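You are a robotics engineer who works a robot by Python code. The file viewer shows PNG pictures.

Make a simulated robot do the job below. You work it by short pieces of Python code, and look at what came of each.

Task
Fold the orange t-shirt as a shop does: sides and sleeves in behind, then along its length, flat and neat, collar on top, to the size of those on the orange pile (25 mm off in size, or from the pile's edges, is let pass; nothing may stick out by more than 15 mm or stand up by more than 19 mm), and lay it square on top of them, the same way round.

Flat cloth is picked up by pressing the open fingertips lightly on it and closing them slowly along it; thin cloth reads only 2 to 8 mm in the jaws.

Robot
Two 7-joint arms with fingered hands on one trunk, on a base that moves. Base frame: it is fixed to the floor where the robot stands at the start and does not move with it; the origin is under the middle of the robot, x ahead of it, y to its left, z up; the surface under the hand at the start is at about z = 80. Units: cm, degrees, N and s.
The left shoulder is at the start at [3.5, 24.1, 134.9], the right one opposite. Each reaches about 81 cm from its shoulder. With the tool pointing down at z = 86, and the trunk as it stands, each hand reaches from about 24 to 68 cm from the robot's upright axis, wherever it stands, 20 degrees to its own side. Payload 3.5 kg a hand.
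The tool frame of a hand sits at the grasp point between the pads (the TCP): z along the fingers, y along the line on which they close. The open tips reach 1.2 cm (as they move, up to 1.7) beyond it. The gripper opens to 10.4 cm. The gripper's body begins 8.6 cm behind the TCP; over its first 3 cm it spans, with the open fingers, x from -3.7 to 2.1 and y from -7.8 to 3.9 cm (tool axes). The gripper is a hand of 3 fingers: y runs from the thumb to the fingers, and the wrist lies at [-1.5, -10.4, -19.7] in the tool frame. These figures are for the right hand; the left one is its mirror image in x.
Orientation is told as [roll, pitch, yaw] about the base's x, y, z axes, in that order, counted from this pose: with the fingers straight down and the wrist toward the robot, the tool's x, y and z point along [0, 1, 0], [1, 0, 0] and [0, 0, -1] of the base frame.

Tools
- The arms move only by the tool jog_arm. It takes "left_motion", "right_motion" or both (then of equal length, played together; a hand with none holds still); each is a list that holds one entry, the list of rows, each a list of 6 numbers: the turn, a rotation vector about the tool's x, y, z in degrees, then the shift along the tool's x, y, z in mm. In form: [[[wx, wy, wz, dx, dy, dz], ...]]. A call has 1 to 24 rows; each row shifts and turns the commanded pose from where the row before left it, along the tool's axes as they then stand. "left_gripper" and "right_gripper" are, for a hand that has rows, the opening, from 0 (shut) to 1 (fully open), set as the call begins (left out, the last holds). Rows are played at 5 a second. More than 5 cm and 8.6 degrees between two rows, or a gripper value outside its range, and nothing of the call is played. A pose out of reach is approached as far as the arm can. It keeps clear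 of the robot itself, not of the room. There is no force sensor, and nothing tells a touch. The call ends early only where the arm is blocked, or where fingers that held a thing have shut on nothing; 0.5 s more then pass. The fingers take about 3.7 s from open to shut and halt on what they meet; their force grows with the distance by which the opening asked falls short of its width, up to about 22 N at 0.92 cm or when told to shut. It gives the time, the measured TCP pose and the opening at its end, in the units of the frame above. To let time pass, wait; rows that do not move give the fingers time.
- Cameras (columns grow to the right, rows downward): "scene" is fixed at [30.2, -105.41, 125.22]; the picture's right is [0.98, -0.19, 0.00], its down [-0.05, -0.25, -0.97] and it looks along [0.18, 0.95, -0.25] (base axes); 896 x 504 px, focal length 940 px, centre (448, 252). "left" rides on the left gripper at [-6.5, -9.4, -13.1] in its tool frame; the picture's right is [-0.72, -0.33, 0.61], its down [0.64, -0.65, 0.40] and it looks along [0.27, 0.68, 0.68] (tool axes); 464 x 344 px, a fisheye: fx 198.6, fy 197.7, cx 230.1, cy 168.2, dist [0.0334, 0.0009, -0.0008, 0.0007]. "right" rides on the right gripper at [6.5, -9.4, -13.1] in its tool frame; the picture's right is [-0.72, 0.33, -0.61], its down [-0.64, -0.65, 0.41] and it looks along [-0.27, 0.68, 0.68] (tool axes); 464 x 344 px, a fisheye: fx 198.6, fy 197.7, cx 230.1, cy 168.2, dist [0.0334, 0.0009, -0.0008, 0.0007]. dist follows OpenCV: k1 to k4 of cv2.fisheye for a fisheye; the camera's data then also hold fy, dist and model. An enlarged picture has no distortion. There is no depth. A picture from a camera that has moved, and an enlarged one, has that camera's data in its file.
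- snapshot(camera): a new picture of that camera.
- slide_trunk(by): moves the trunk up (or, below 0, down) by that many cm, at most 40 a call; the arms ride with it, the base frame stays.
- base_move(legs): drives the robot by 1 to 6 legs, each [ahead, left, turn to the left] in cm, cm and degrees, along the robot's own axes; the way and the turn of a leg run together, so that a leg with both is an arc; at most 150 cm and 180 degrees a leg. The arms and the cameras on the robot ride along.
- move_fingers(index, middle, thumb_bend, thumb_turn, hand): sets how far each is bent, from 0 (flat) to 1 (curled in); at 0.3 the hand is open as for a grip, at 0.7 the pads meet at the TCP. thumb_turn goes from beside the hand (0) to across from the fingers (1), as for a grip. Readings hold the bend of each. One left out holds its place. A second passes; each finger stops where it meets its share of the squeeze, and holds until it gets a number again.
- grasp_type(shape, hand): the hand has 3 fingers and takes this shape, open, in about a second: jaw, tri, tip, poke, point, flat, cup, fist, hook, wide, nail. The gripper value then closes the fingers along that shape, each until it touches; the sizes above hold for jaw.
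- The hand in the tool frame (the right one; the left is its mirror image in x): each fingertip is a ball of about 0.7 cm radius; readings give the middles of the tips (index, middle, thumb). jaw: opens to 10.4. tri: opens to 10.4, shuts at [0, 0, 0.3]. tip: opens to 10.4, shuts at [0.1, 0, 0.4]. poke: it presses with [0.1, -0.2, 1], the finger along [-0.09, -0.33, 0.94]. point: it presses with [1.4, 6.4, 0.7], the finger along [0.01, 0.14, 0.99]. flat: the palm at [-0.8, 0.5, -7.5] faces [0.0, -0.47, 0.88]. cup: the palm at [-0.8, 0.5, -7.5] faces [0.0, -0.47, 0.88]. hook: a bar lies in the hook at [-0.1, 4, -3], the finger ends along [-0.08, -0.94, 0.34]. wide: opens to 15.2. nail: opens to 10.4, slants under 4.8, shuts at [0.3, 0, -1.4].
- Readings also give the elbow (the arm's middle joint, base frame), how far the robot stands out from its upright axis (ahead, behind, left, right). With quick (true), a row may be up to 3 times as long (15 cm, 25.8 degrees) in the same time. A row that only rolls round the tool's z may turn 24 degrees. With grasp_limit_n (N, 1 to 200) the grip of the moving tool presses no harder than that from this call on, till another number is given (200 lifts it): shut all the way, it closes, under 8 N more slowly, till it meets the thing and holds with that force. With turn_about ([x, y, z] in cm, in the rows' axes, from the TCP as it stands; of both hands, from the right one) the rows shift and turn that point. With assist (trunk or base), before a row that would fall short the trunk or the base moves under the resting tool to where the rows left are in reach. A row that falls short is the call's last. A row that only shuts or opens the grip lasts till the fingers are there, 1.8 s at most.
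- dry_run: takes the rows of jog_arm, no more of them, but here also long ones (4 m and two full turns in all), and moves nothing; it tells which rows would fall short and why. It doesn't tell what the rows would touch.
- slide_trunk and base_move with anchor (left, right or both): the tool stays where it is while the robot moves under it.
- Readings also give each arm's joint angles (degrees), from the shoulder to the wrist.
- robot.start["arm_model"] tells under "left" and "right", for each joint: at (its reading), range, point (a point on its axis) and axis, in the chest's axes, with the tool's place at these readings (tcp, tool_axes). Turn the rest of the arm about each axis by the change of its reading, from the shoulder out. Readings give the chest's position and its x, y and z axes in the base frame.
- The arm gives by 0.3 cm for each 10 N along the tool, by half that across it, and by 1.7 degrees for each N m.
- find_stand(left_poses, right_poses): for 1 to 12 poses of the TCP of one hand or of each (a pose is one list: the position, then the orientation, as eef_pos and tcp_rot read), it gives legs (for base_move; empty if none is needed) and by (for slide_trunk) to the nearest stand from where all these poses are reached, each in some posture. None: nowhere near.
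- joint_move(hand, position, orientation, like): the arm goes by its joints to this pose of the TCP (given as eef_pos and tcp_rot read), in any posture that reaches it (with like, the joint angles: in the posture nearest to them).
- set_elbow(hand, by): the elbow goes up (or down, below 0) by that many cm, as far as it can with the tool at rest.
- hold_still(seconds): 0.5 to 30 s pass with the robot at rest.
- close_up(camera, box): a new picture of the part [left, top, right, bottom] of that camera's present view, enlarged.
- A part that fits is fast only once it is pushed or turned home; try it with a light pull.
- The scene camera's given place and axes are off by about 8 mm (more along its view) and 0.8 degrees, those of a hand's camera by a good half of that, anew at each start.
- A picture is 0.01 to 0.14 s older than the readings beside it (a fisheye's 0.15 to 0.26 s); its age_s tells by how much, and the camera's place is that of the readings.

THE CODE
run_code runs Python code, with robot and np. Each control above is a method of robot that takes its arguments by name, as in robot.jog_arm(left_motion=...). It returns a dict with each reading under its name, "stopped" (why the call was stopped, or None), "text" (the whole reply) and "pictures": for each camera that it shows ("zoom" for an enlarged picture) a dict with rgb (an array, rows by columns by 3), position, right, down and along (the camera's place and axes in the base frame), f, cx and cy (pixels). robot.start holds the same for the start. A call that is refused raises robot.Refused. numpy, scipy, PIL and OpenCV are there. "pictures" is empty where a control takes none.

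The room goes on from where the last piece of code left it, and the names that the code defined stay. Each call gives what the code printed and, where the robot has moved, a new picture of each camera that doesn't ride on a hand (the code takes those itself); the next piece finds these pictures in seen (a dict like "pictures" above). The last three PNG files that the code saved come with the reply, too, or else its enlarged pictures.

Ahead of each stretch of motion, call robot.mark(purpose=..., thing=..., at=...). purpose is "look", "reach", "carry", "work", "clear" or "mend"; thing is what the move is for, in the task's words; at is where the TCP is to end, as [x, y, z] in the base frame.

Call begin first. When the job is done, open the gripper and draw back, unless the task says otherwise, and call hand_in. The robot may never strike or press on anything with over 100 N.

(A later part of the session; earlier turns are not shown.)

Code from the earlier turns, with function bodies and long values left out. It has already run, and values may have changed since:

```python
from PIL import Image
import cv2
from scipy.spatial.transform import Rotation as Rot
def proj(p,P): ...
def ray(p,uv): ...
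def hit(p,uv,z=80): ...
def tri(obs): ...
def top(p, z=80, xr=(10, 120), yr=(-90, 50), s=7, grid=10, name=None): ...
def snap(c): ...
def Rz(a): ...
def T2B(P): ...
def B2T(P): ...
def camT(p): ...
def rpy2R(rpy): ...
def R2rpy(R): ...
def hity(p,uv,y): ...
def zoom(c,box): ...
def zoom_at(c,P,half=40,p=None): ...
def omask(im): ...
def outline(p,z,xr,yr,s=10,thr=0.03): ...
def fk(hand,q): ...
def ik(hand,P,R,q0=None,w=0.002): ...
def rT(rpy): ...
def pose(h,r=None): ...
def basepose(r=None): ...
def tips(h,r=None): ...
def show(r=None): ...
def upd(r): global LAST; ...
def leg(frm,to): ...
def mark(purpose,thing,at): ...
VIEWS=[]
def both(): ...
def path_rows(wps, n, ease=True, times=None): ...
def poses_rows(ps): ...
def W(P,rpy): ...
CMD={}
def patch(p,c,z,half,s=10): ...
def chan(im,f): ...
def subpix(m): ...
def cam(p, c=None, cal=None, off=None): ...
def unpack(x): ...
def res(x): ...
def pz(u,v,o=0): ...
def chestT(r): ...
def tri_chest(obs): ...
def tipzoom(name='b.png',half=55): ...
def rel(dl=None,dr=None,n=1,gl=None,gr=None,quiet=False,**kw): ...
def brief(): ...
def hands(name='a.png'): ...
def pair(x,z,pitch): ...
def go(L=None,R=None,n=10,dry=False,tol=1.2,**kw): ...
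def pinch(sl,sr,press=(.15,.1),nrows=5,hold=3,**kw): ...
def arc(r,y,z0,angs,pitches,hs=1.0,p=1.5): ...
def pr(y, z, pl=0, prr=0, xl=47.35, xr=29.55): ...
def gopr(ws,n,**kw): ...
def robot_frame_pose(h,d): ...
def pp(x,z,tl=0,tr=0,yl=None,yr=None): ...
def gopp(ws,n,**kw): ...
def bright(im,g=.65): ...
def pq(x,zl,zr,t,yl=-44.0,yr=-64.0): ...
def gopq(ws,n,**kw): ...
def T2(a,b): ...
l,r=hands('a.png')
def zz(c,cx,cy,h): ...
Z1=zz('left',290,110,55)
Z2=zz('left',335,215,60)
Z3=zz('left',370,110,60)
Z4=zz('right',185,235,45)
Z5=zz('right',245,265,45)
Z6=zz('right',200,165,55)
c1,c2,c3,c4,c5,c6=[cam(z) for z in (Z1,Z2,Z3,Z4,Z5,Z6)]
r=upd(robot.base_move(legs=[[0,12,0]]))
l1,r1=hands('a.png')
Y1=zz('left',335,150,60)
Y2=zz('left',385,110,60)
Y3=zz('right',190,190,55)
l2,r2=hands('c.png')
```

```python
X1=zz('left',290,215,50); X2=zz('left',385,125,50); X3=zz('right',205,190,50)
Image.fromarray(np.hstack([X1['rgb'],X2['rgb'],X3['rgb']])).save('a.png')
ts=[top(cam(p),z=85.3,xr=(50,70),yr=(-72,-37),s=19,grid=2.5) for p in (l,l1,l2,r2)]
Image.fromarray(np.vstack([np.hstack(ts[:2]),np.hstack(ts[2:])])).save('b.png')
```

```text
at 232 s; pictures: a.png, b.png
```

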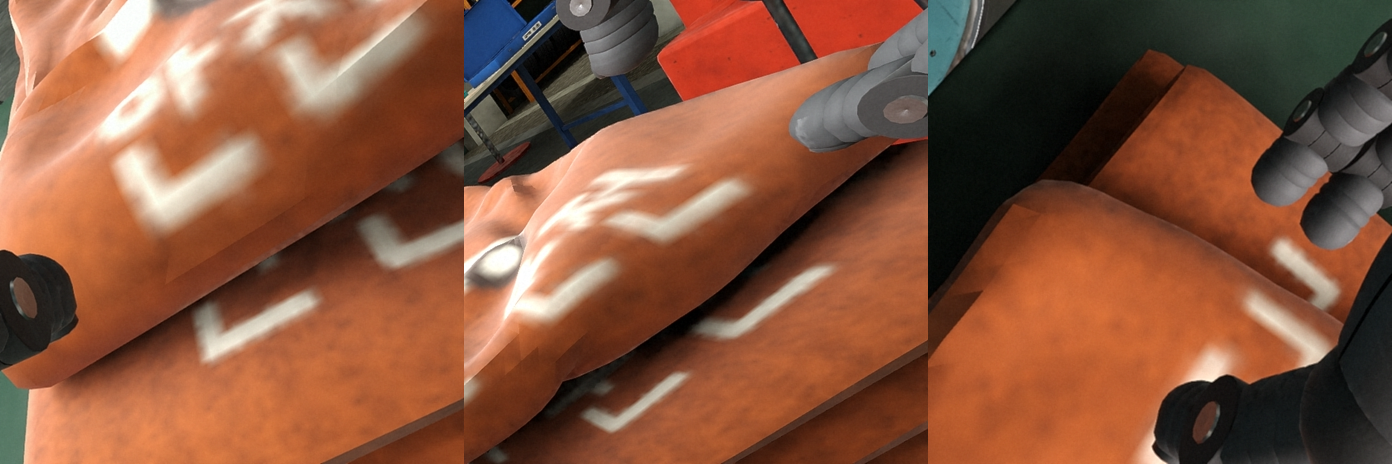

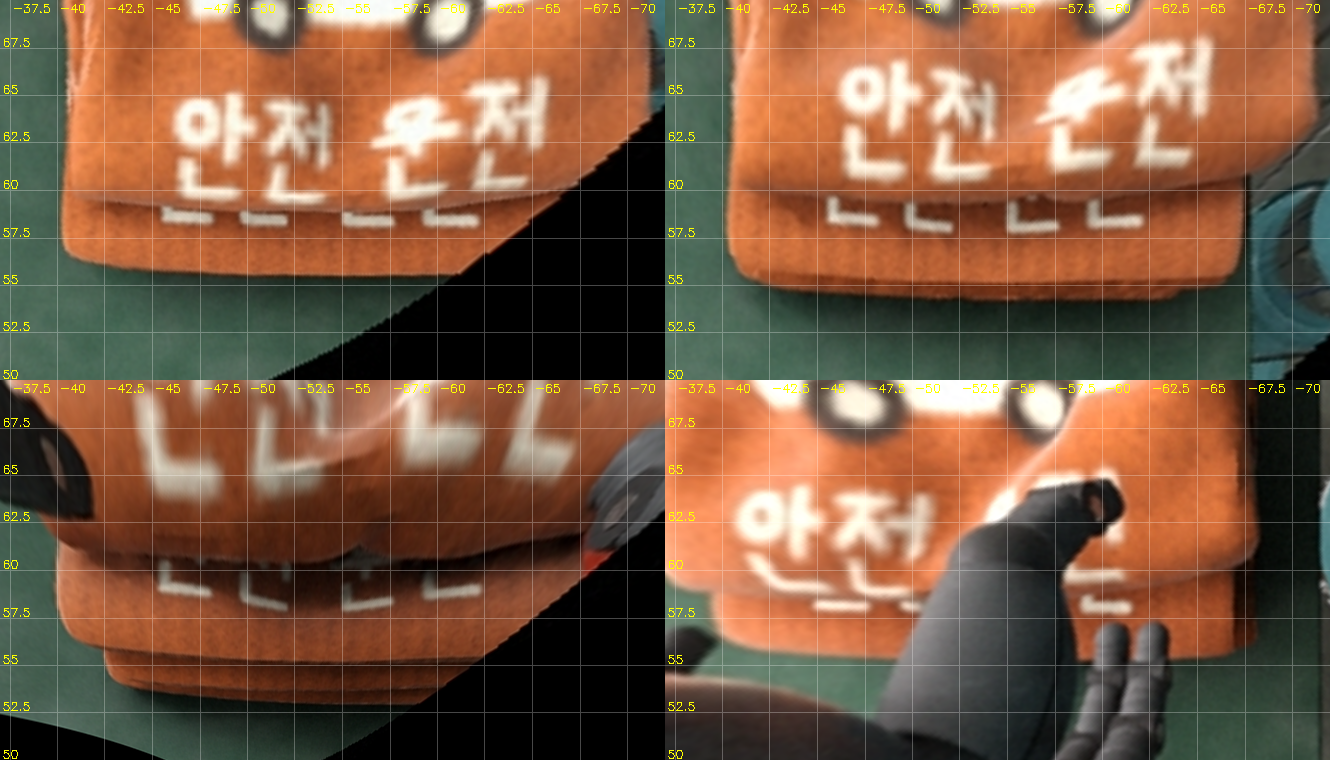

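```python
def two(xl,zl,xr,zr,t=35,yl=-44.5,yr=-63.7,tr=None):
    tr=t if tr is None else tr
    return pp(xl,zl,t,tr,yl,yr)[0],pp(xr,zr,t,tr,yl,yr)[1]
def gotwo(ws,n,**kw):
    ps=[two(*w) for w in ws]; return go(L=[p[0] for p in ps],R=[p[1] for p in ps],n=n,**kw)
mark('mend','fold end of the orange t-shirt',[60.3,-54,88.2])
gotwo([(59.6,89.5,59.9,89.6),(60.2,88.2,60.6,88.3)],6); brief()
print(tips('left').round(2),tips('right').round(2))
hands('a.png'); tipzoom('b.png',55)
```

```text
t 233.2 stopped None base [ 67.1 -96.6  89.9] chest [ 67.2 -92.  120.9] bow 7.2 trunk [-30.3, 45.1]
  left [ 60.22 -44.51  88.32] [  0.1 -35.2  -0.3] open 4.66 elbow [ 31. -69. 102.] q [52, 27, -48, 65, 120, -67, -86]
  right [ 60.57 -63.71  88.3 ] [1.00e-01 3.49e+01 1.80e+02] open 4.64 elbow [ 86. -62. 111.] q [79, -5, -92, 91, 72, -88, 7]
left cmd [ 60.2 -44.5  88.2] at [ 60.22 -44.51  88.32] [  0.1 -35.2  -0.3] open 4.66 tipz [89.06 89.1  85.57] bend [0.52, 0.52, 0.52, 1.0] None
right cmd [ 60.6 -63.7  88.3] at [ 60.57 -63.71  88.3 ] [1.00e-01 3.49e+01 1.80e+02] open 4.64 tipz [85.58 85.48 89.17] bend [0.52, 0.52, 0.53, 1.0] None
[[ 63.   -45.11  89.76]
 [ 63.   -43.47  89.8 ]
 [ 57.9  -44.5   86.27]] [[ 58.33 -64.25  86.28]
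 [ 58.25 -62.63  86.18]
 [ 63.31 -63.65  89.87]]
at 234 s; pictures: scene, a.png, b.png
```

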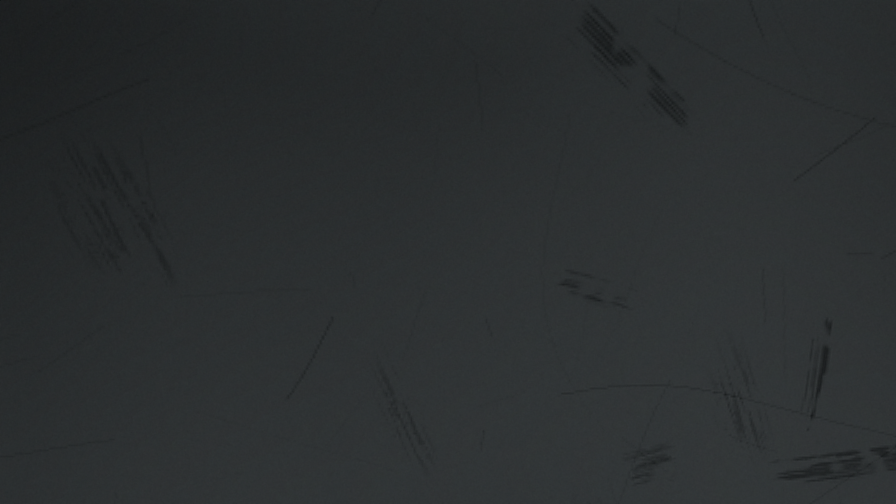

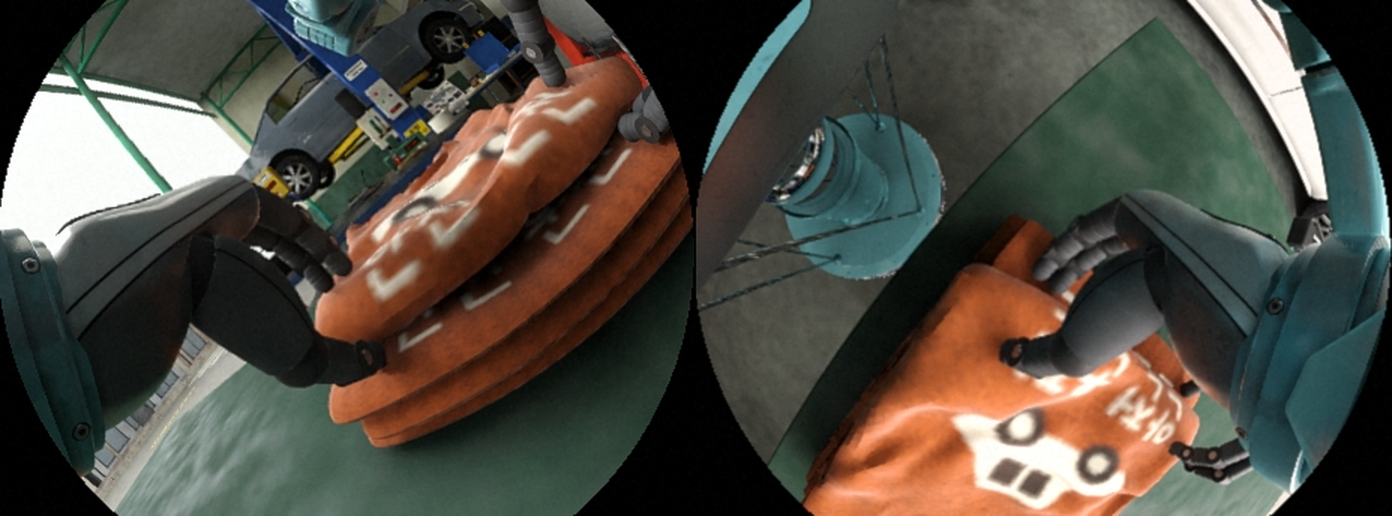

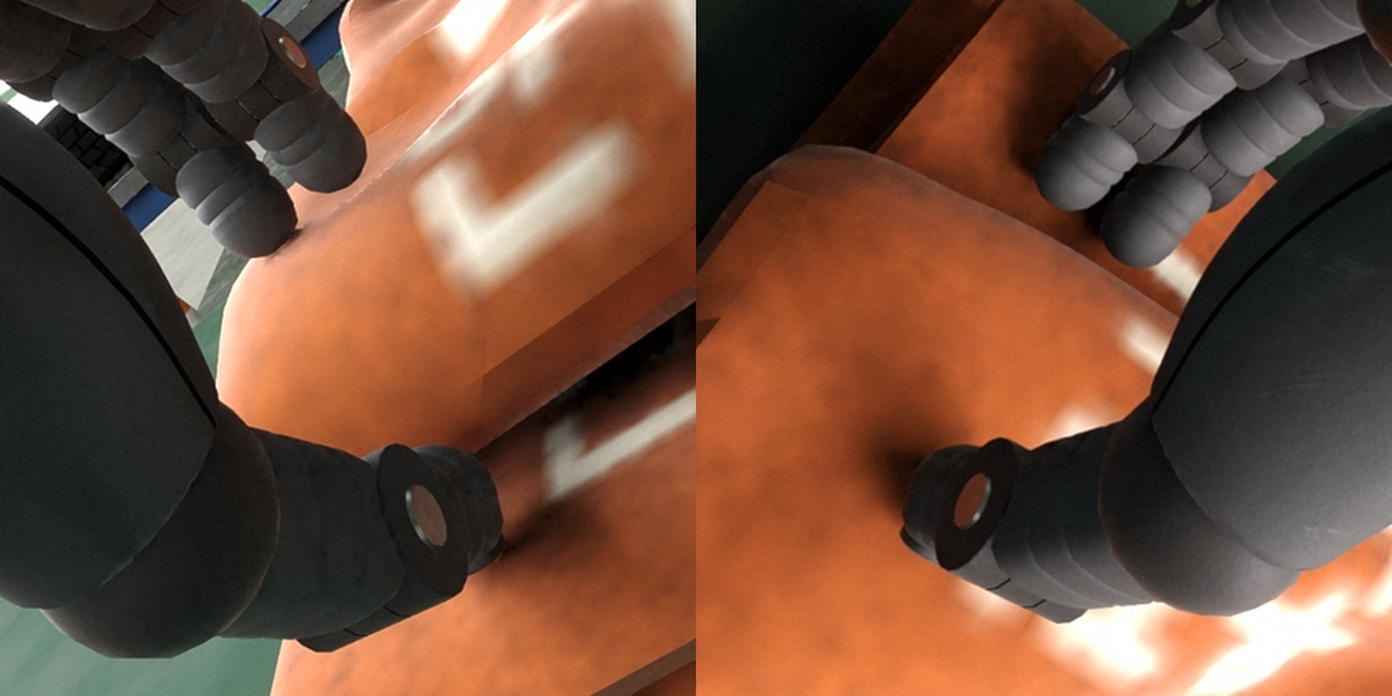

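```python
mark('mend','fold end of the orange t-shirt',[61.4,-54,87.5])
a={}
for h,dx,dz in (('left',1.0,-.72),('right',1.1,-.8)):
    R=pose(h)[1]; rows=[]
    fx=np.diff([0,.25,.5,.7,.85,1,1,1,1,1,1]); fz=np.diff([0,0.03,.15,.3,.45,.6,.75,.9,1,1,1])
    for u,w in zip(fx,fz): rows.append([0,0,0,*map(float,R.T@np.array([dx*u,0,dz*w])*10)])
    a[h+'_motion']=[rows]; a[h+'_gripper']=0.
    CMD[h]=(CMD[h][0]+[dx,0,dz],CMD[h][1])
upd(robot.jog_arm(**a,grasp_limit_n=12)); brief()
print(tips('left').round(2),tips('right').round(2))
hands('a.png'); tipzoom('b.png',55)
```

```text
left cmd [ 61.2  -44.5   87.48] at [ 61.22 -44.53  87.7 ] [  0.1 -35.4  -0.3] open 0.0 tipz [86.96 86.96 85.87] bend [0.67, 0.7, 0.68, 1.0] None
right cmd [ 61.7 -63.7  87.5] at [ 61.7  -63.74  87.52] [1.0e-01 3.5e+01 1.8e+02] open 0.0 tipz [86.13 86.27 87.44] bend [0.7, 0.7, 0.69, 1.0] None
[[ 61.8  -45.08  87.66]
 [ 62.09 -43.38  87.66]
 [ 60.33 -44.54  86.57]] [[ 61.59 -64.44  86.83]
 [ 61.67 -62.5   86.97]
 [ 63.26 -63.7   88.14]]
at 237 s; pictures: scene, a.png, b.png
```

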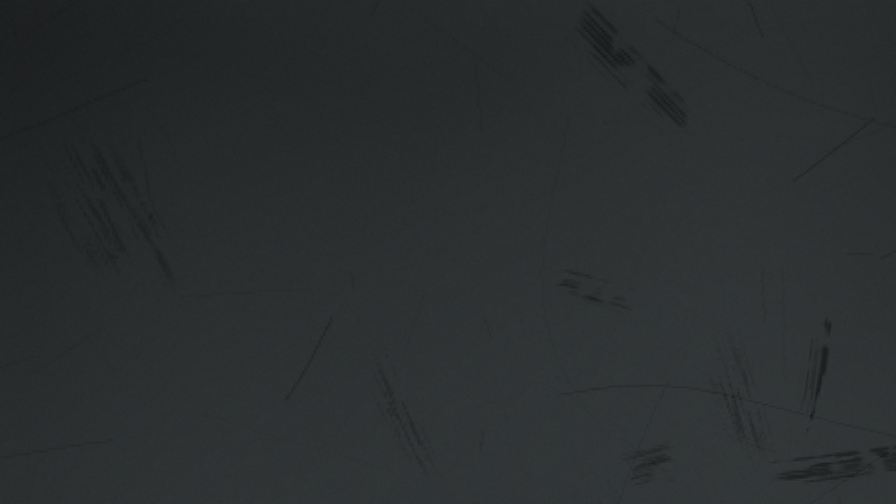

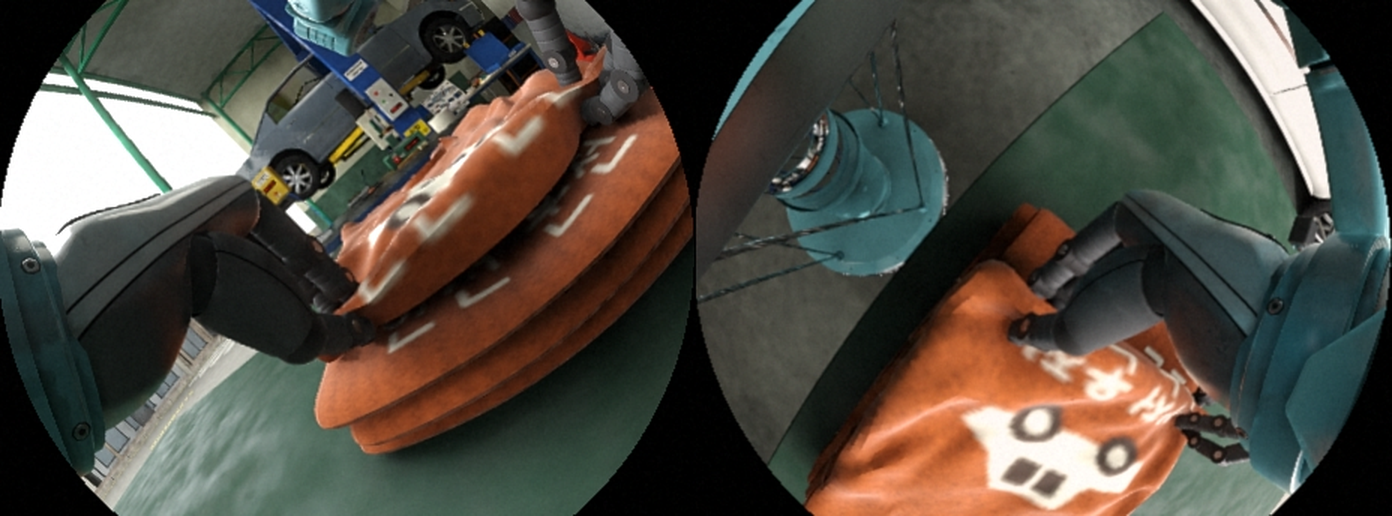

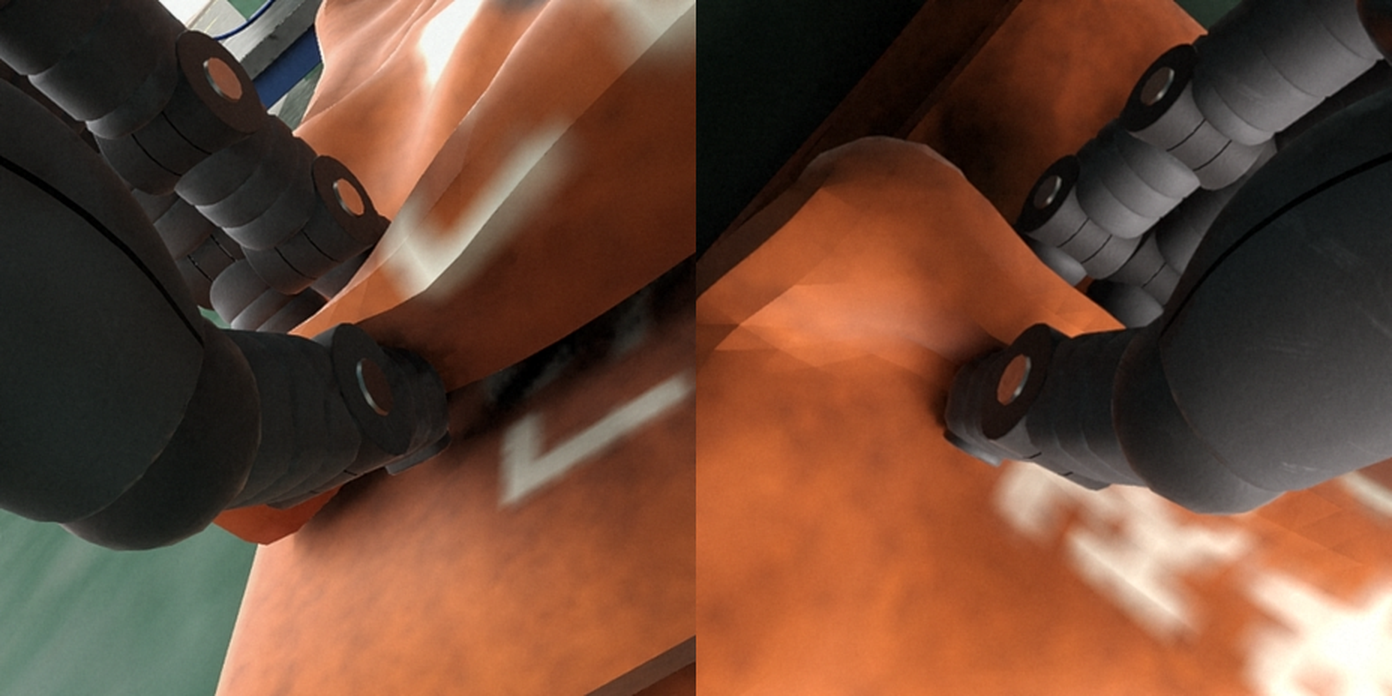

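```python
l3,r3=both()
mark('mend','orange t-shirt, drawn to the edge of the pile',[58,-54,88])
gotwo([(60.7,88.3,61.1,88.2),(57.9,88.4,57.8,88.2)],8); brief()
print(tips('left').round(2),tips('right').round(2))
l4,r4=hands('a.png')
ts=[top(cam(p),z=88,xr=(50,95),yr=(-72,-37),s=16,grid=5) for p in (r3,r4)]
Image.fromarray(np.hstack(ts)).save('b.png')
```

```text
t 240.3 stopped None base [ 67.1 -96.6  89.9] chest [ 67.2 -92.  121. ] bow 7.1 trunk [-30.3, 45.1]
  left [ 57.94 -44.5   88.27] [  0.1 -34.8   0.2] open 0.0 elbow [ 30. -70. 103.] q [51, 30, -48, 65, 122, -68, -88]
  right [ 57.81 -63.68  88.17] [1.00e-01 3.51e+01 1.80e+02] open 0.0 elbow [ 83. -62. 111.] q [79, -10, -92, 84, 72, -88, 5]
left cmd [ 57.9 -44.5  88.4] at [ 57.94 -44.5   88.27] [  0.1 -34.8   0.2] open 0.0 tipz [87.4  87.55 86.41] bend [0.68, 0.7, 0.7, 1.0] None
right cmd [ 57.8 -63.7  88.2] at [ 57.81 -63.68  88.17] [1.00e-01 3.51e+01 1.80e+02] open 0.0 tipz [86.9  86.74 88.07] bend [0.7, 0.7, 0.7, 1.0] None
[[ 58.42 -45.06  88.1 ]
 [ 58.74 -43.47  88.25]
 [ 56.98 -44.5   87.11]] [[ 57.6  -64.39  87.6 ]
 [ 57.82 -62.59  87.44]
 [ 59.15 -63.73  88.77]]
at 241 s; pictures: scene, a.png, b.png
```

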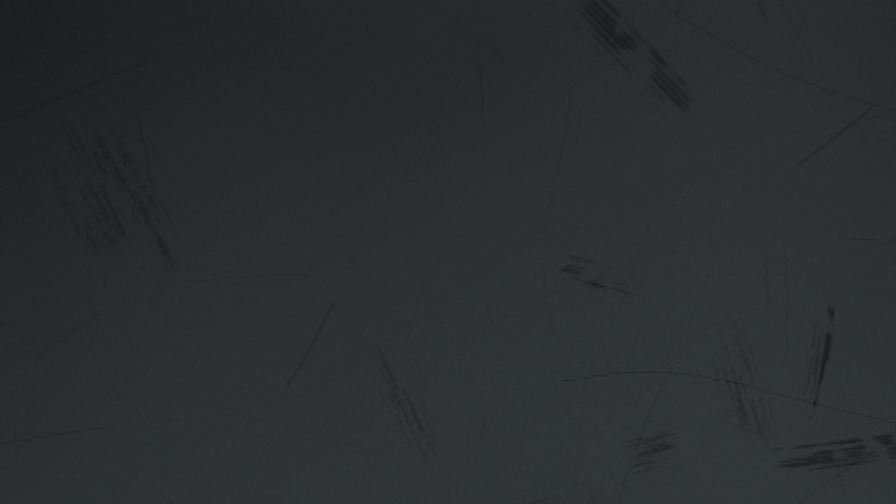

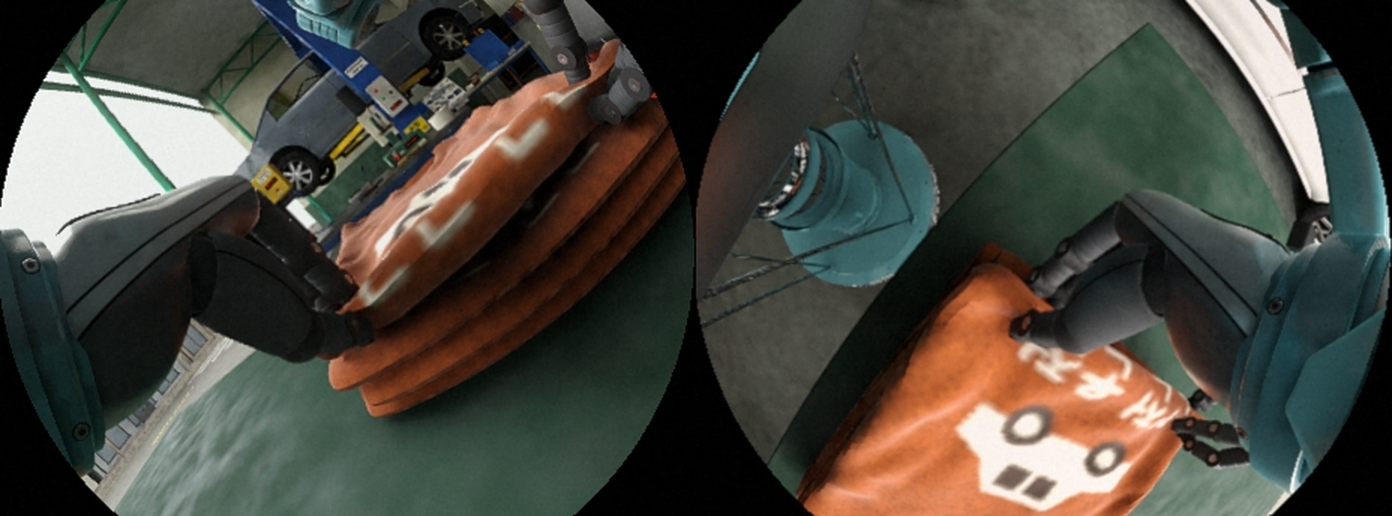

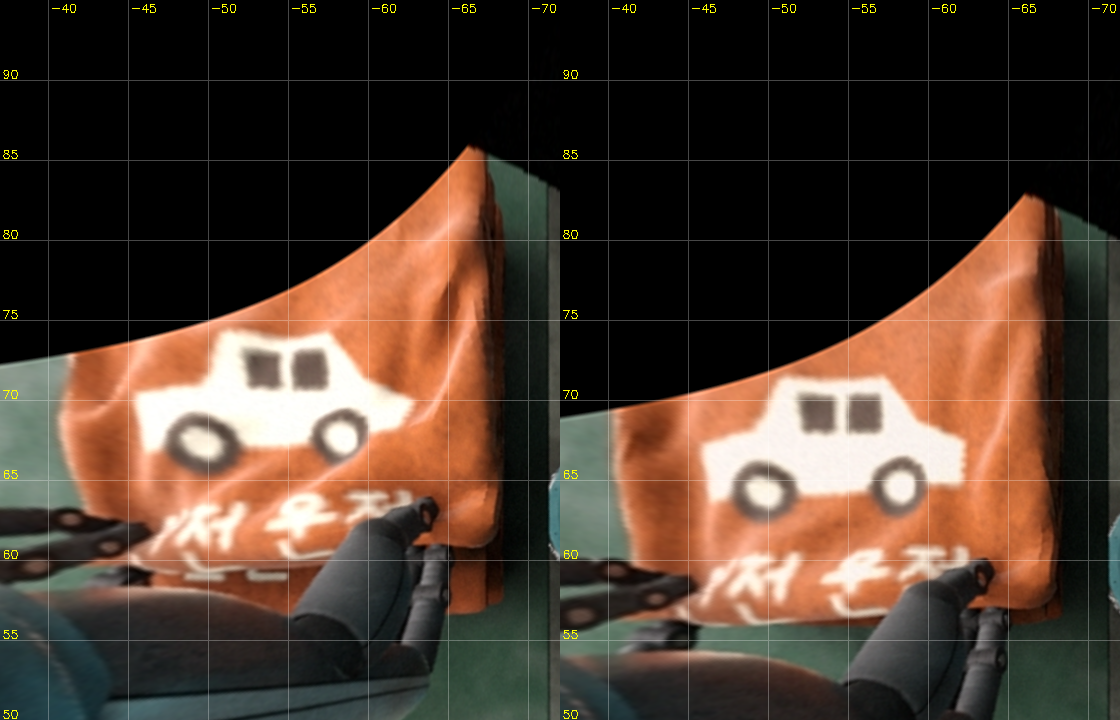

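```python
X1=zz('left',260,150,45); X2=zz('left',330,80,50); X3=zz('left',320,190,60)
Image.fromarray(np.hstack([X1['rgb'],X2['rgb'],X3['rgb']])).save('a.png')
def side(p,x0=75,yr=(-72,-36),zr=(80,94),s=25):
    ys=np.arange(yr[1],yr[0],-1/s); zs=np.arange(zr[1],zr[0],-1/s); Y,Zg=np.meshgrid(ys,zs)
    uv=proj(p,np.stack([np.full_like(Y,x0),Y,Zg],-1)).astype(np.float32)
    im=cv2.remap(np.ascontiguousarray(p['rgb']),uv[...,0],uv[...,1],cv2.INTER_CUBIC)
    for z in range(int(zr[0]),int(zr[1]),2):
        r_=int((zr[1]-z)*s); cv2.line(im,(0,r_),(25,r_),(255,255,255),1); cv2.putText(im,str(z),(2,r_-2),0,.4,(255,255,0),1)
    for y in range(-70,-36,5):
        c=int((yr[1]-y)*s); cv2.line(im,(c,0),(c,20),(255,255,255),1); cv2.putText(im,str(y),(c+2,12),0,.4,(255,255,0),1)
    return im
Image.fromarray(np.vstack([side(cam(l3),88),side(cam(l4),88)])).save('b.png'); print(cam(l3)['position'],cam(l4)['position'])
```

```text
[ 46.98265908 -50.85239052  92.65800498] [ 43.78052743 -50.94897657  93.35875713]
at 242 s; pictures: a.png, b.png
```

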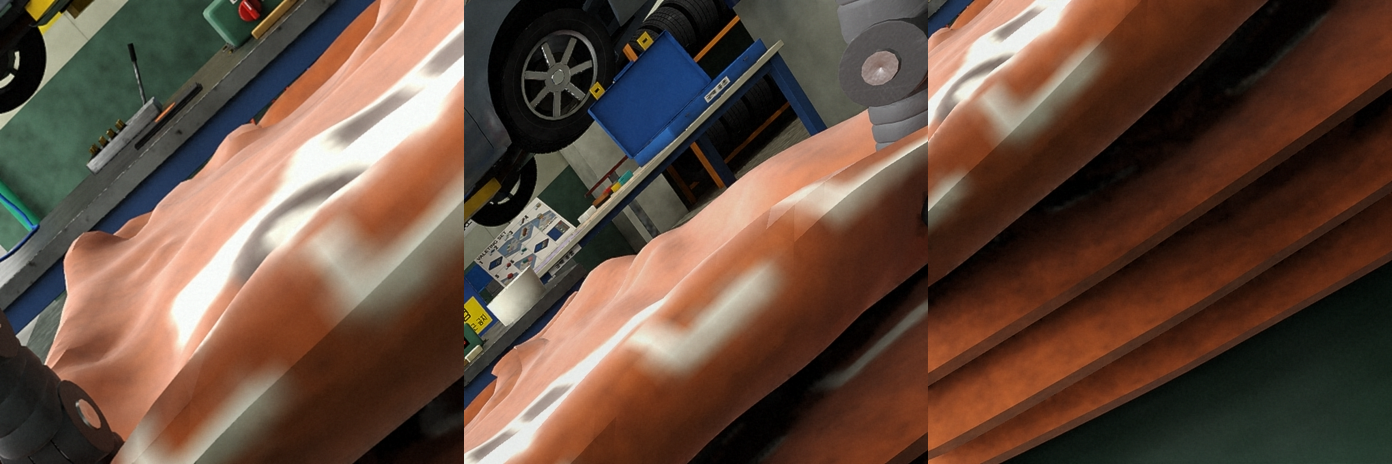

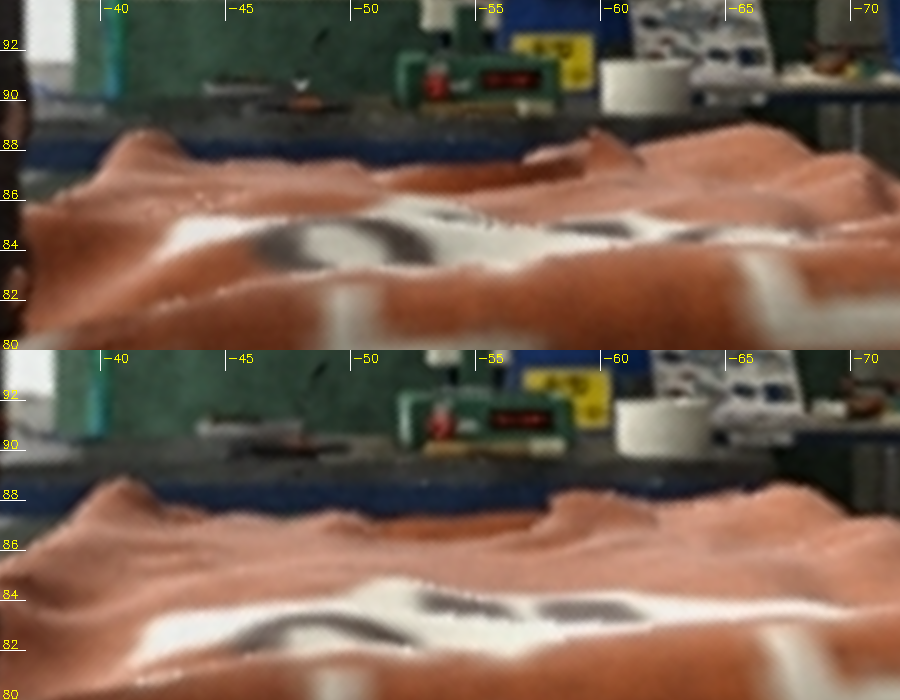

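```python
for i,p in enumerate(VIEWS):
    c=cam(p); 
    if c['position'][2]>100: print(i,p['hand'],c['position'].round(0),c['along'].round(2))
```

```text
0 left [ 28.  13. 122.] [ 0.56  0.47 -0.68]
1 right [ 35.  -4. 121.] [ 0.73 -0.05 -0.68]
2 left [ 31.  15. 122.] [ 0.68  0.28 -0.68]
3 right [ 32.  -3. 121.] [ 0.68 -0.27 -0.68]
4 left [ 57.  36. 133.] [ 0.74  0.27 -0.62]
5 right [ 56. -13. 134.] [ 0.74 -0.27 -0.62]
6 left [ 57.  36. 111.] [ 0.74  0.28 -0.62]
7 right [ 56. -13. 112.] [ 0.74 -0.27 -0.62]
12 left [ 63.  35. 105.] [ 0.88  0.27 -0.38]
13 right [ 61. -14. 106.] [ 0.88 -0.27 -0.38]
14 left [ 66.  35. 137.] [0.96 0.28 0.02]
15 right [ 64. -14. 137.] [ 0.96 -0.27  0.01]
16 left [ 38.  35. 112.] [ 0.96  0.28 -0.05]
17 right [ 36. -14. 112.] [ 0.96 -0.27 -0.05]
22 left [ 13.  34. 101.] [ 0.87  0.28 -0.4 ]
23 right [ 11. -14. 102.] [ 0.87 -0.27 -0.41]
24 left [ 15.  34. 103.] [ 0.86  0.27 -0.42]
25 right [ 13. -14. 104.] [ 0.86 -0.27 -0.43]
26 left [ 59.  24. 116.] [ 0.68  0.28 -0.68]
27 right [ 49. -14. 118.] [ 0.68 -0.27 -0.68]
28 left [ 59.  24. 100.] [ 0.68  0.28 -0.68]
29 right [ 49. -14. 102.] [ 0.68 -0.28 -0.68]
32 left [ 40.  24. 109.] [ 0.82  0.27 -0.5 ]
36 left [ 46.  24. 106.] [ 0.84  0.27 -0.46]
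38 left [ 46.  24. 106.] [ 0.84  0.27 -0.46]
40 left [ 52.  24. 102.] [ 0.81  0.27 -0.52]
48 left [ 39.  14. 110.] [ 0.44 -0.59 -0.68]
49 right [ 22. -11. 112.] [ 0.37  0.63 -0.68]
50 left [ 39.  -8. 104.] [ 0.44 -0.59 -0.68]
51 right [ 22. -32. 106.] [ 0.37  0.63 -0.68]
52 left [ 41.  -5. 104.] [ 0.28 -0.68 -0.68]
53 right [ 23. -25. 105.] [ 0.27  0.71 -0.65]
58 left [ 41.  -5. 104.] [ 0.28 -0.68 -0.68]
59 right [ 23. -25. 105.] [ 0.27  0.71 -0.65]
62 left [ 42.  -2. 103.] [ 0.28 -0.68 -0.68]
63 right [ 21. -21. 104.] [ 0.27  0.71 -0.65]
64 left [ 42.  33. 110.] [ 0.27 -0.68 -0.68]
65 right [ 21.  12. 110.] [ 0.27  0.77 -0.58]
75 right [ 21.   6. 100.] [ 0.27  0.68 -0.68]
78 left [ 43.  45. 108.] [ 0.27 -0.69 -0.67]
79 right [ 21.  26. 110.] [ 0.27  0.68 -0.68]
80 left [ 43.  45. 108.] [ 0.28 -0.69 -0.67]
81 right [ 21.  26. 110.] [ 0.27  0.68 -0.68]
82 left [ 38. -61. 126.] [ 0.27 -0.68 -0.68]
83 right [ 16. -83. 125.] [ 0.28  0.82 -0.5 ]
84 left [ 45. -51. 127.] [ 0.68  0.27 -0.68]
85 right [ 67. -73. 126.] [-0.82  0.27 -0.5 ]
86 left [ 56. -50. 114.] [ 0.68  0.27 -0.68]
87 right [ 77. -71. 114.] [-0.77  0.27 -0.58]
88 left [ 68. -50. 104.] [ 0.68  0.28 -0.68]
89 right [ 86. -71. 105.] [-0.68  0.27 -0.68]
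90 left [ 68. -50. 104.] [ 0.68  0.28 -0.68]
91 right [ 86. -71. 105.] [-0.68  0.27 -0.68]
92 left [ 72. -50. 101.] [ 0.68  0.28 -0.68]
93 right [ 90. -71. 102.] [-0.69  0.28 -0.67]
94 left [ 68. -50. 105.] [ 0.81  0.28 -0.51]
95 right [ 86. -71. 110.] [-0.51  0.27 -0.81]
97 right [ 80. -71. 107.] [-0.41  0.27 -0.87]
99 right [ 86. -71. 106.] [-0.41  0.27 -0.87]
101 right [ 86. -71. 106.] [-0.41  0.27 -0.87]
103 right [ 80. -71. 106.] [-0.41  0.27 -0.87]
105 right [ 80. -71. 108.] [-0.41  0.27 -0.87]
106 left [ 72. -50. 100.] [ 0.87  0.28 -0.41]
107 right [ 89. -70. 108.] [-0.41  0.27 -0.87]
109 right [101. -70. 107.] [-0.41  0.27 -0.87]
110 left [ 57. -46. 113.] [ 0.68  0.28 -0.68]
111 right [ 99. -71. 114.] [-0.68  0.27 -0.68]
112 left [ 57. -46. 113.] [ 0.68  0.28 -0.68]
113 right [ 99. -71. 114.] [-0.68  0.27 -0.68]
114 left [ 57. -46. 113.] [ 0.68  0.28 -0.68]
115 right [ 99. -71. 114.] [-0.68  0.27 -0.68]
116 left [ 45. -46. 113.] [ 0.68  0.28 -0.68]
117 right [ 87. -71. 114.] [-0.68  0.27 -0.68]
119 right [ 60. -70. 109.] [-0.17  0.27 -0.95]
121 right [ 61. -70. 105.] [-0.17  0.27 -0.95]
123 right [ 62. -70. 105.] [-0.17  0.27 -0.95]
125 right [ 62. -70. 105.] [-0.17  0.27 -0.95]
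127 right [ 58. -70. 105.] [-0.17  0.27 -0.95]
at 242 s; pictures: none, as the robot has not moved
```

```python
a=top(cam(VIEWS[0]),z=80.3,xr=(20,102),yr=(-15,40),s=9,grid=5)
b=top(cam(VIEWS[2]),z=80.3,xr=(20,102),yr=(-15,40),s=9,grid=5)
Image.fromarray(np.hstack([a,b])).save('a.png')
ts=[top(cam(VIEWS[i]),z=z,xr=(50,95),yr=(-72,-37),s=13,grid=5) for i,z in ((50,85.5),(84,87.5),(86,87.5))]
Image.fromarray(np.hstack(ts)).save('b.png')
ts=[top(cam(VIEWS[i]),z=z,xr=(50,95),yr=(-72,-37),s=13,grid=5) for i,z in ((87,88),(88,88),(110,88.3))]
Image.fromarray(np.hstack(ts)).save('c.png')
```

```text
at 242 s; pictures: a.png, b.png, c.png
```

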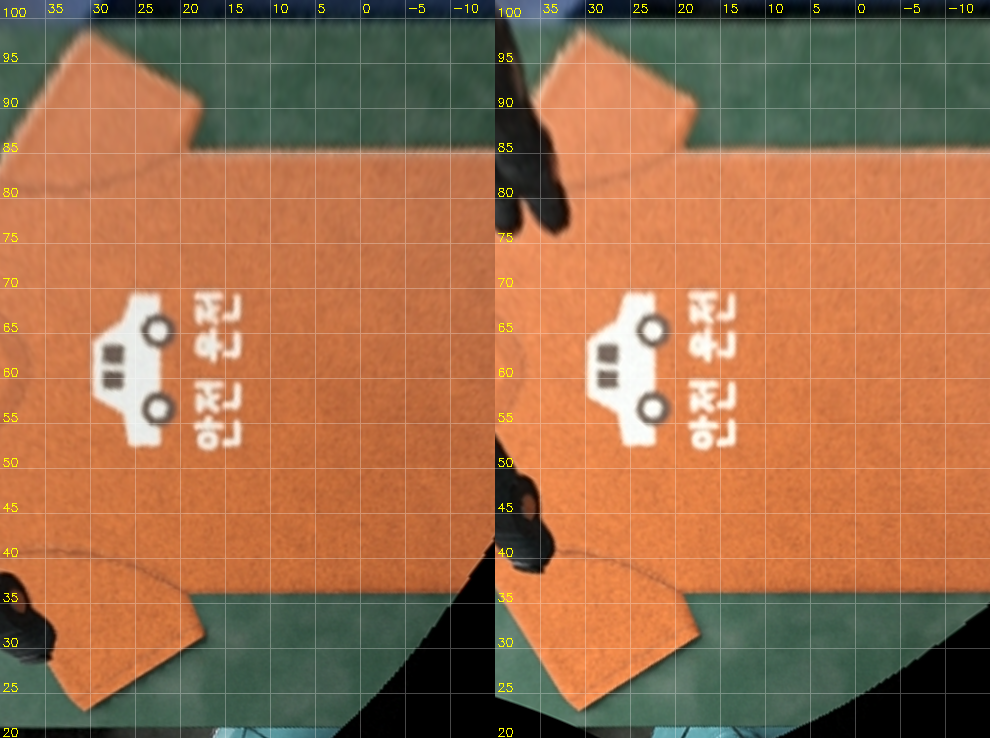

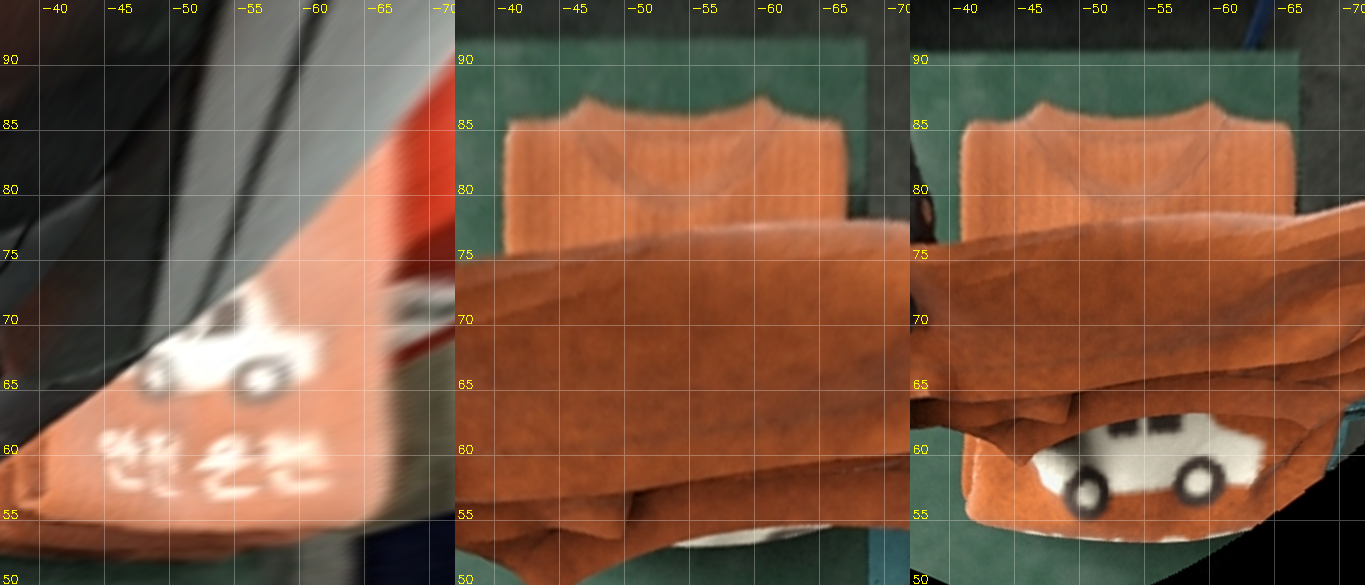

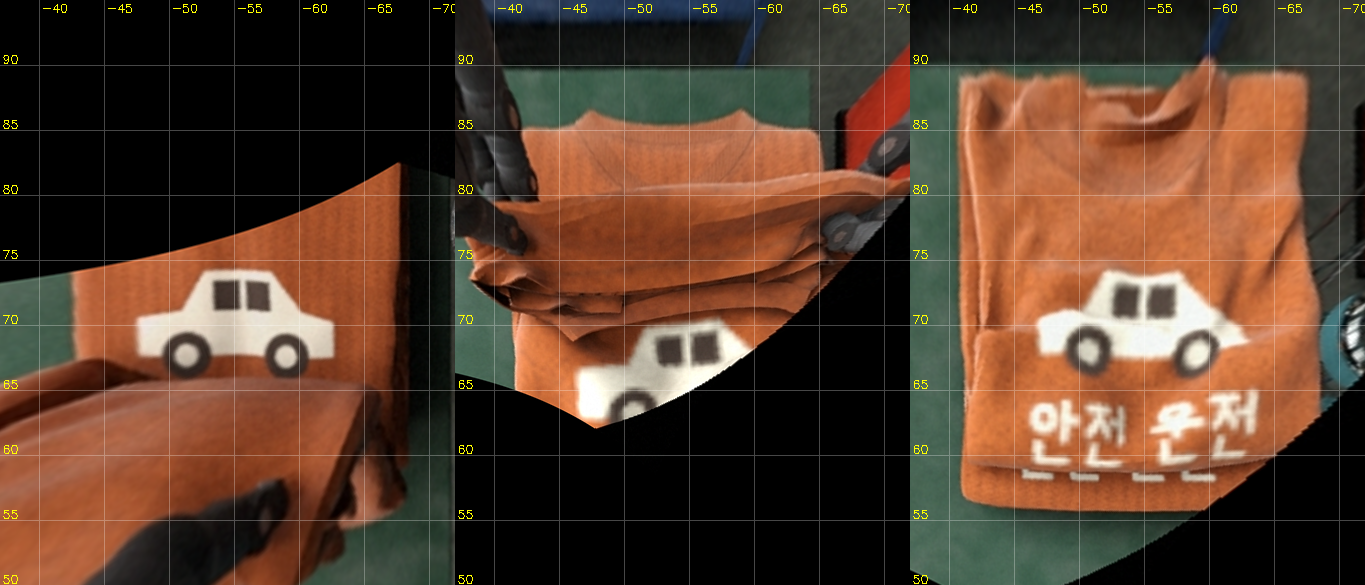

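```python
mark('mend','orange t-shirt, fold set on the edge of the pile',[57.4,-54,87.6])
gotwo([(57.7,87.7,57.2,87.5)],3); brief()
mark('clear','orange t-shirt',[52,-54,94])
gotwo([(57.6,87.9,57.1,87.7),(57.2,88.2,56.6,88.0),(54.5,89.0,53.8,88.9),(53,94,53,94)],16,gl=.62,gr=.62,times=[0,4,7,11,16],ease=False,grasp_limit_n=200); brief()
l5,r5=hands('a.png')
ts=[top(cam(p),z=88,xr=(50,95),yr=(-72,-37),s=16,grid=5) for p in (l5,r5)]
Image.fromarray(np.hstack(ts)).save('b.png')
```

```text
t 242.8 stopped None base [ 67.1 -96.6  89.9] chest [ 67.2 -92.  121. ] bow 7.1 trunk [-30.3, 45.1]
  left [ 57.67 -44.47  87.82] [ -0.2 -35.    0. ] open 0.0 elbow [ 30. -69. 102.] q [51, 29, -47, 63, 122, -69, -89]
  right [ 57.23 -63.69  87.53] [1.00e-01 3.51e+01 1.80e+02] open 0.0 elbow [ 82. -63. 111.] q [78, -12, -93, 82, 71, -87, 4]
left cmd [ 57.7 -44.5  87.7] at [ 57.67 -44.47  87.82] [ -0.2 -35.    0. ] open 0.0 tipz [86.96 87.1  85.99] bend [0.68, 0.7, 0.7, 1.0] None
right cmd [ 57.2 -63.7  87.5] at [ 57.23 -63.69  87.53] [1.00e-01 3.51e+01 1.80e+02] open 0.0 tipz [86.26 86.1  87.43] bend [0.7, 0.7, 0.7, 1.0] None
t 247.6 stopped None base [ 67.1 -96.6  89.9] chest [ 67.2 -92.  121. ] bow 7.1 trunk [-30.3, 45.1]
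  left [ 52.97 -44.5   93.89] [ -0.2 -34.9   0.1] open 6.48 elbow [ 27. -70. 105.] q [54, 37, -43, 70, 123, -74, -82]
  right [ 52.98 -63.73  93.98] [ -0.4  34.8 179.7] open 6.4 elbow [ 78. -63. 115.] q [84, -20, -86, 75, 75, -93, 4]
left cmd [ 53.  -44.5  94. ] at [ 52.97 -44.5   93.89] [ -0.2 -34.9   0.1] open 6.48 tipz [95.06 95.05 90.69] bend [0.45, 0.45, 0.46, 1.0] None
right cmd [ 53.  -63.7  94. ] at [ 52.98 -63.73  93.98] [ -0.4  34.8 179.7] open 6.4 tipz [90.74 90.7  95.35] bend [0.45, 0.45, 0.46, 0.99] None
at 248 s; pictures: scene, a.png, b.png
```

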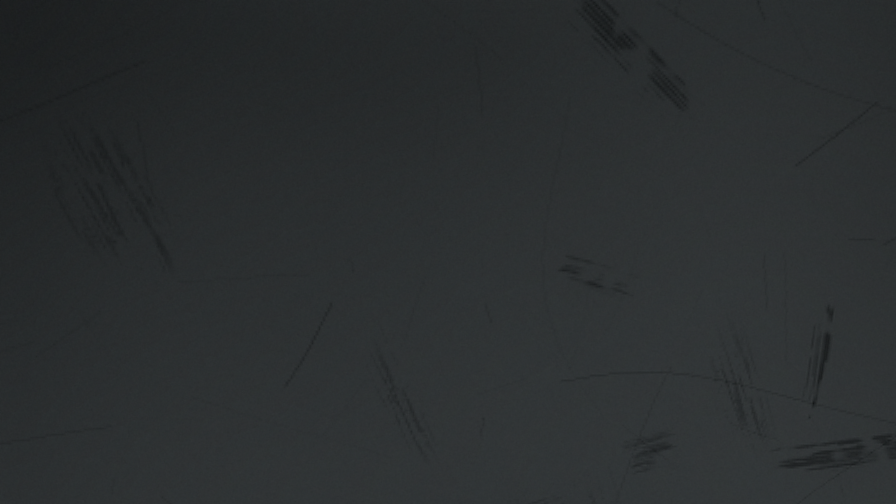

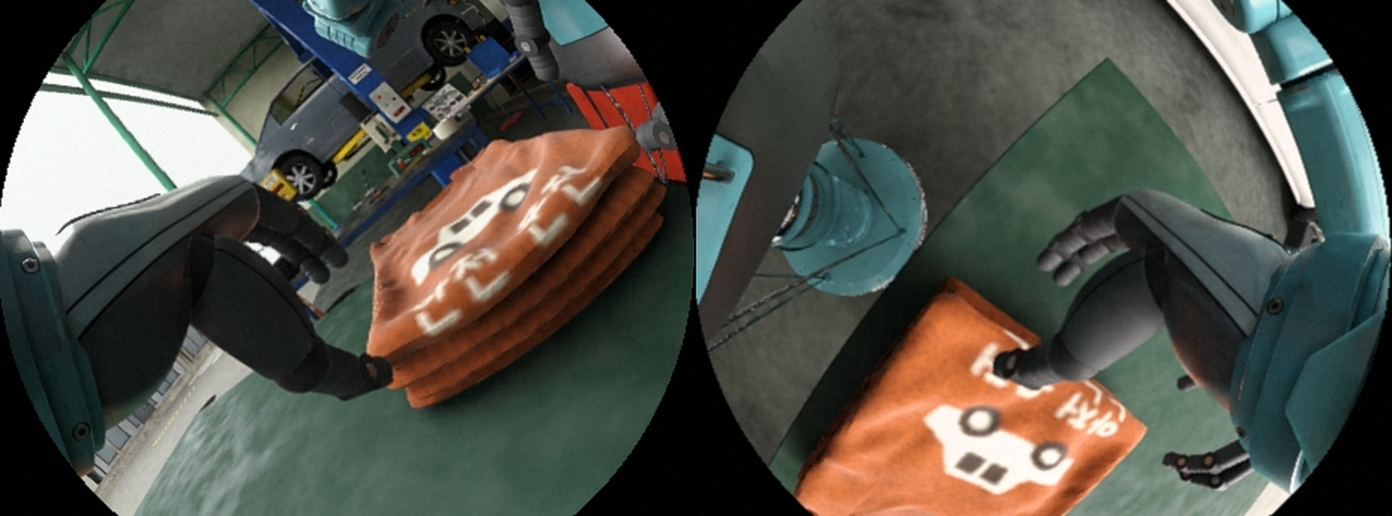

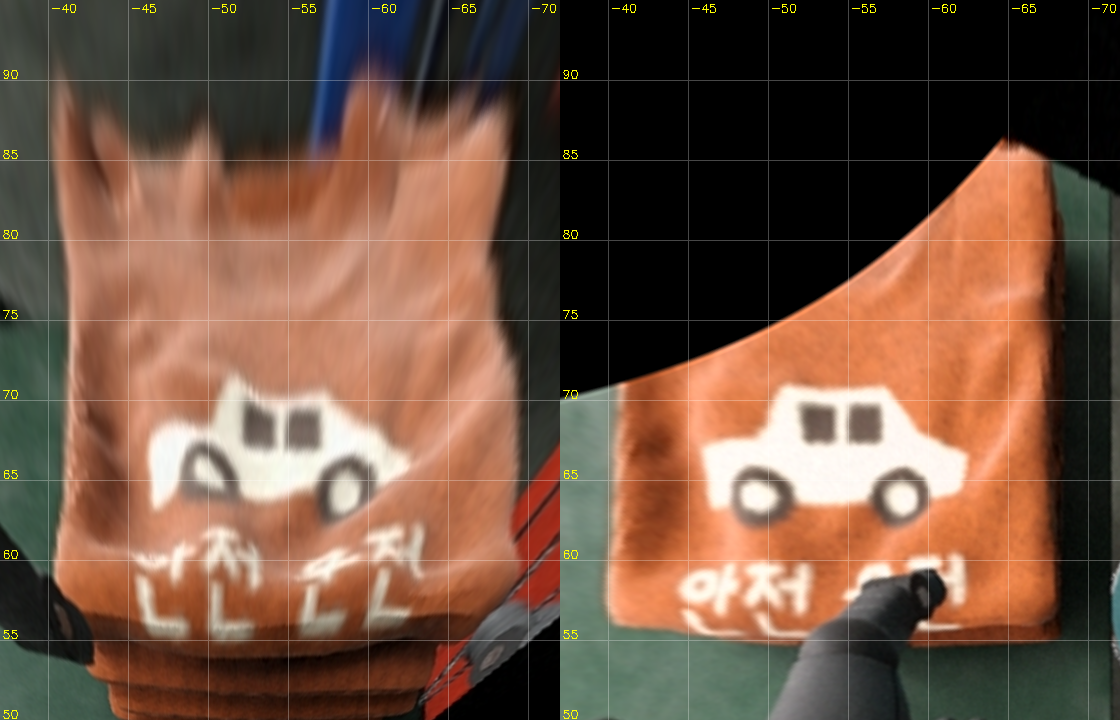

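```python
def wy(x,z,y=-54,pitch=0,yaw=90):
    # fingers along y; pitch>0 leans the tool's z toward +y
    return (np.array([x,y,z],float),Rot.from_euler('x',pitch,degrees=True).as_matrix()@rT([0,0,yaw]))
for xl,xr,z in ((58,82,97),(58,82,86.5),(58,86,86.5),(58,89,86.5)):
    d=robot.dry_run(left_motion=[path_rows([pose('left'),wy(xl,97),wy(xl,z-.1)],20)],right_motion=[path_rows([pose('right'),wy(xr,97),wy(xr,z-.1)],20)]); print(xl,xr,z,d['text'][:600])
```

```text
58 82 97 every row is in reach
left fingertips at the last pose, as now bent (base frame): [[40.0, -65.9, 96.6], [38.4, -65.4, 96.6], [37.0, -73.2, 96.7]]
right fingertips at the last pose, as now bent (base frame): [[61.7, -72.8, 96.5], [63.3, -73.3, 96.5], [59.8, -80.6, 96.6]]
58 82 86.5 every row is in reach
left fingertips at the last pose, as now bent (base frame): [[40.1, -65.9, 86.0], [38.4, -65.4, 86.0], [37.0, -73.2, 86.1]]
right fingertips at the last pose, as now bent (base frame): [[61.7, -72.7, 86.0], [63.3, -73.3, 86.0], [59.8, -80.5, 86.1]]
58 86 86.5 every row is in reach
left fingertips at the last pose, as now bent (base frame): [[40.1, -65.9, 86.0], [38.4, -65.4, 86.0], [37.0, -73.2, 86.1]]
right fingertips at the last pose, as now bent (base frame): [[65.5, -74.0, 86.0], [67.1, -74.5, 86.0], [63.6, -81.8, 86.1]]
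58 89 86.5 every row is in reach
left fingertips at the last pose, as now bent (base frame): [[40.1, -65.9, 86.0], [38.4, -65.4, 86.0], [37.0, -73.2, 86.1]]
right fingertips at the last pose, as now bent (base frame): [[68.3, -74.9, 86.0], [70.0, -75.4, 86.0], [66.5, -82.7, 86.1]]
at 248 s; pictures: scene
```

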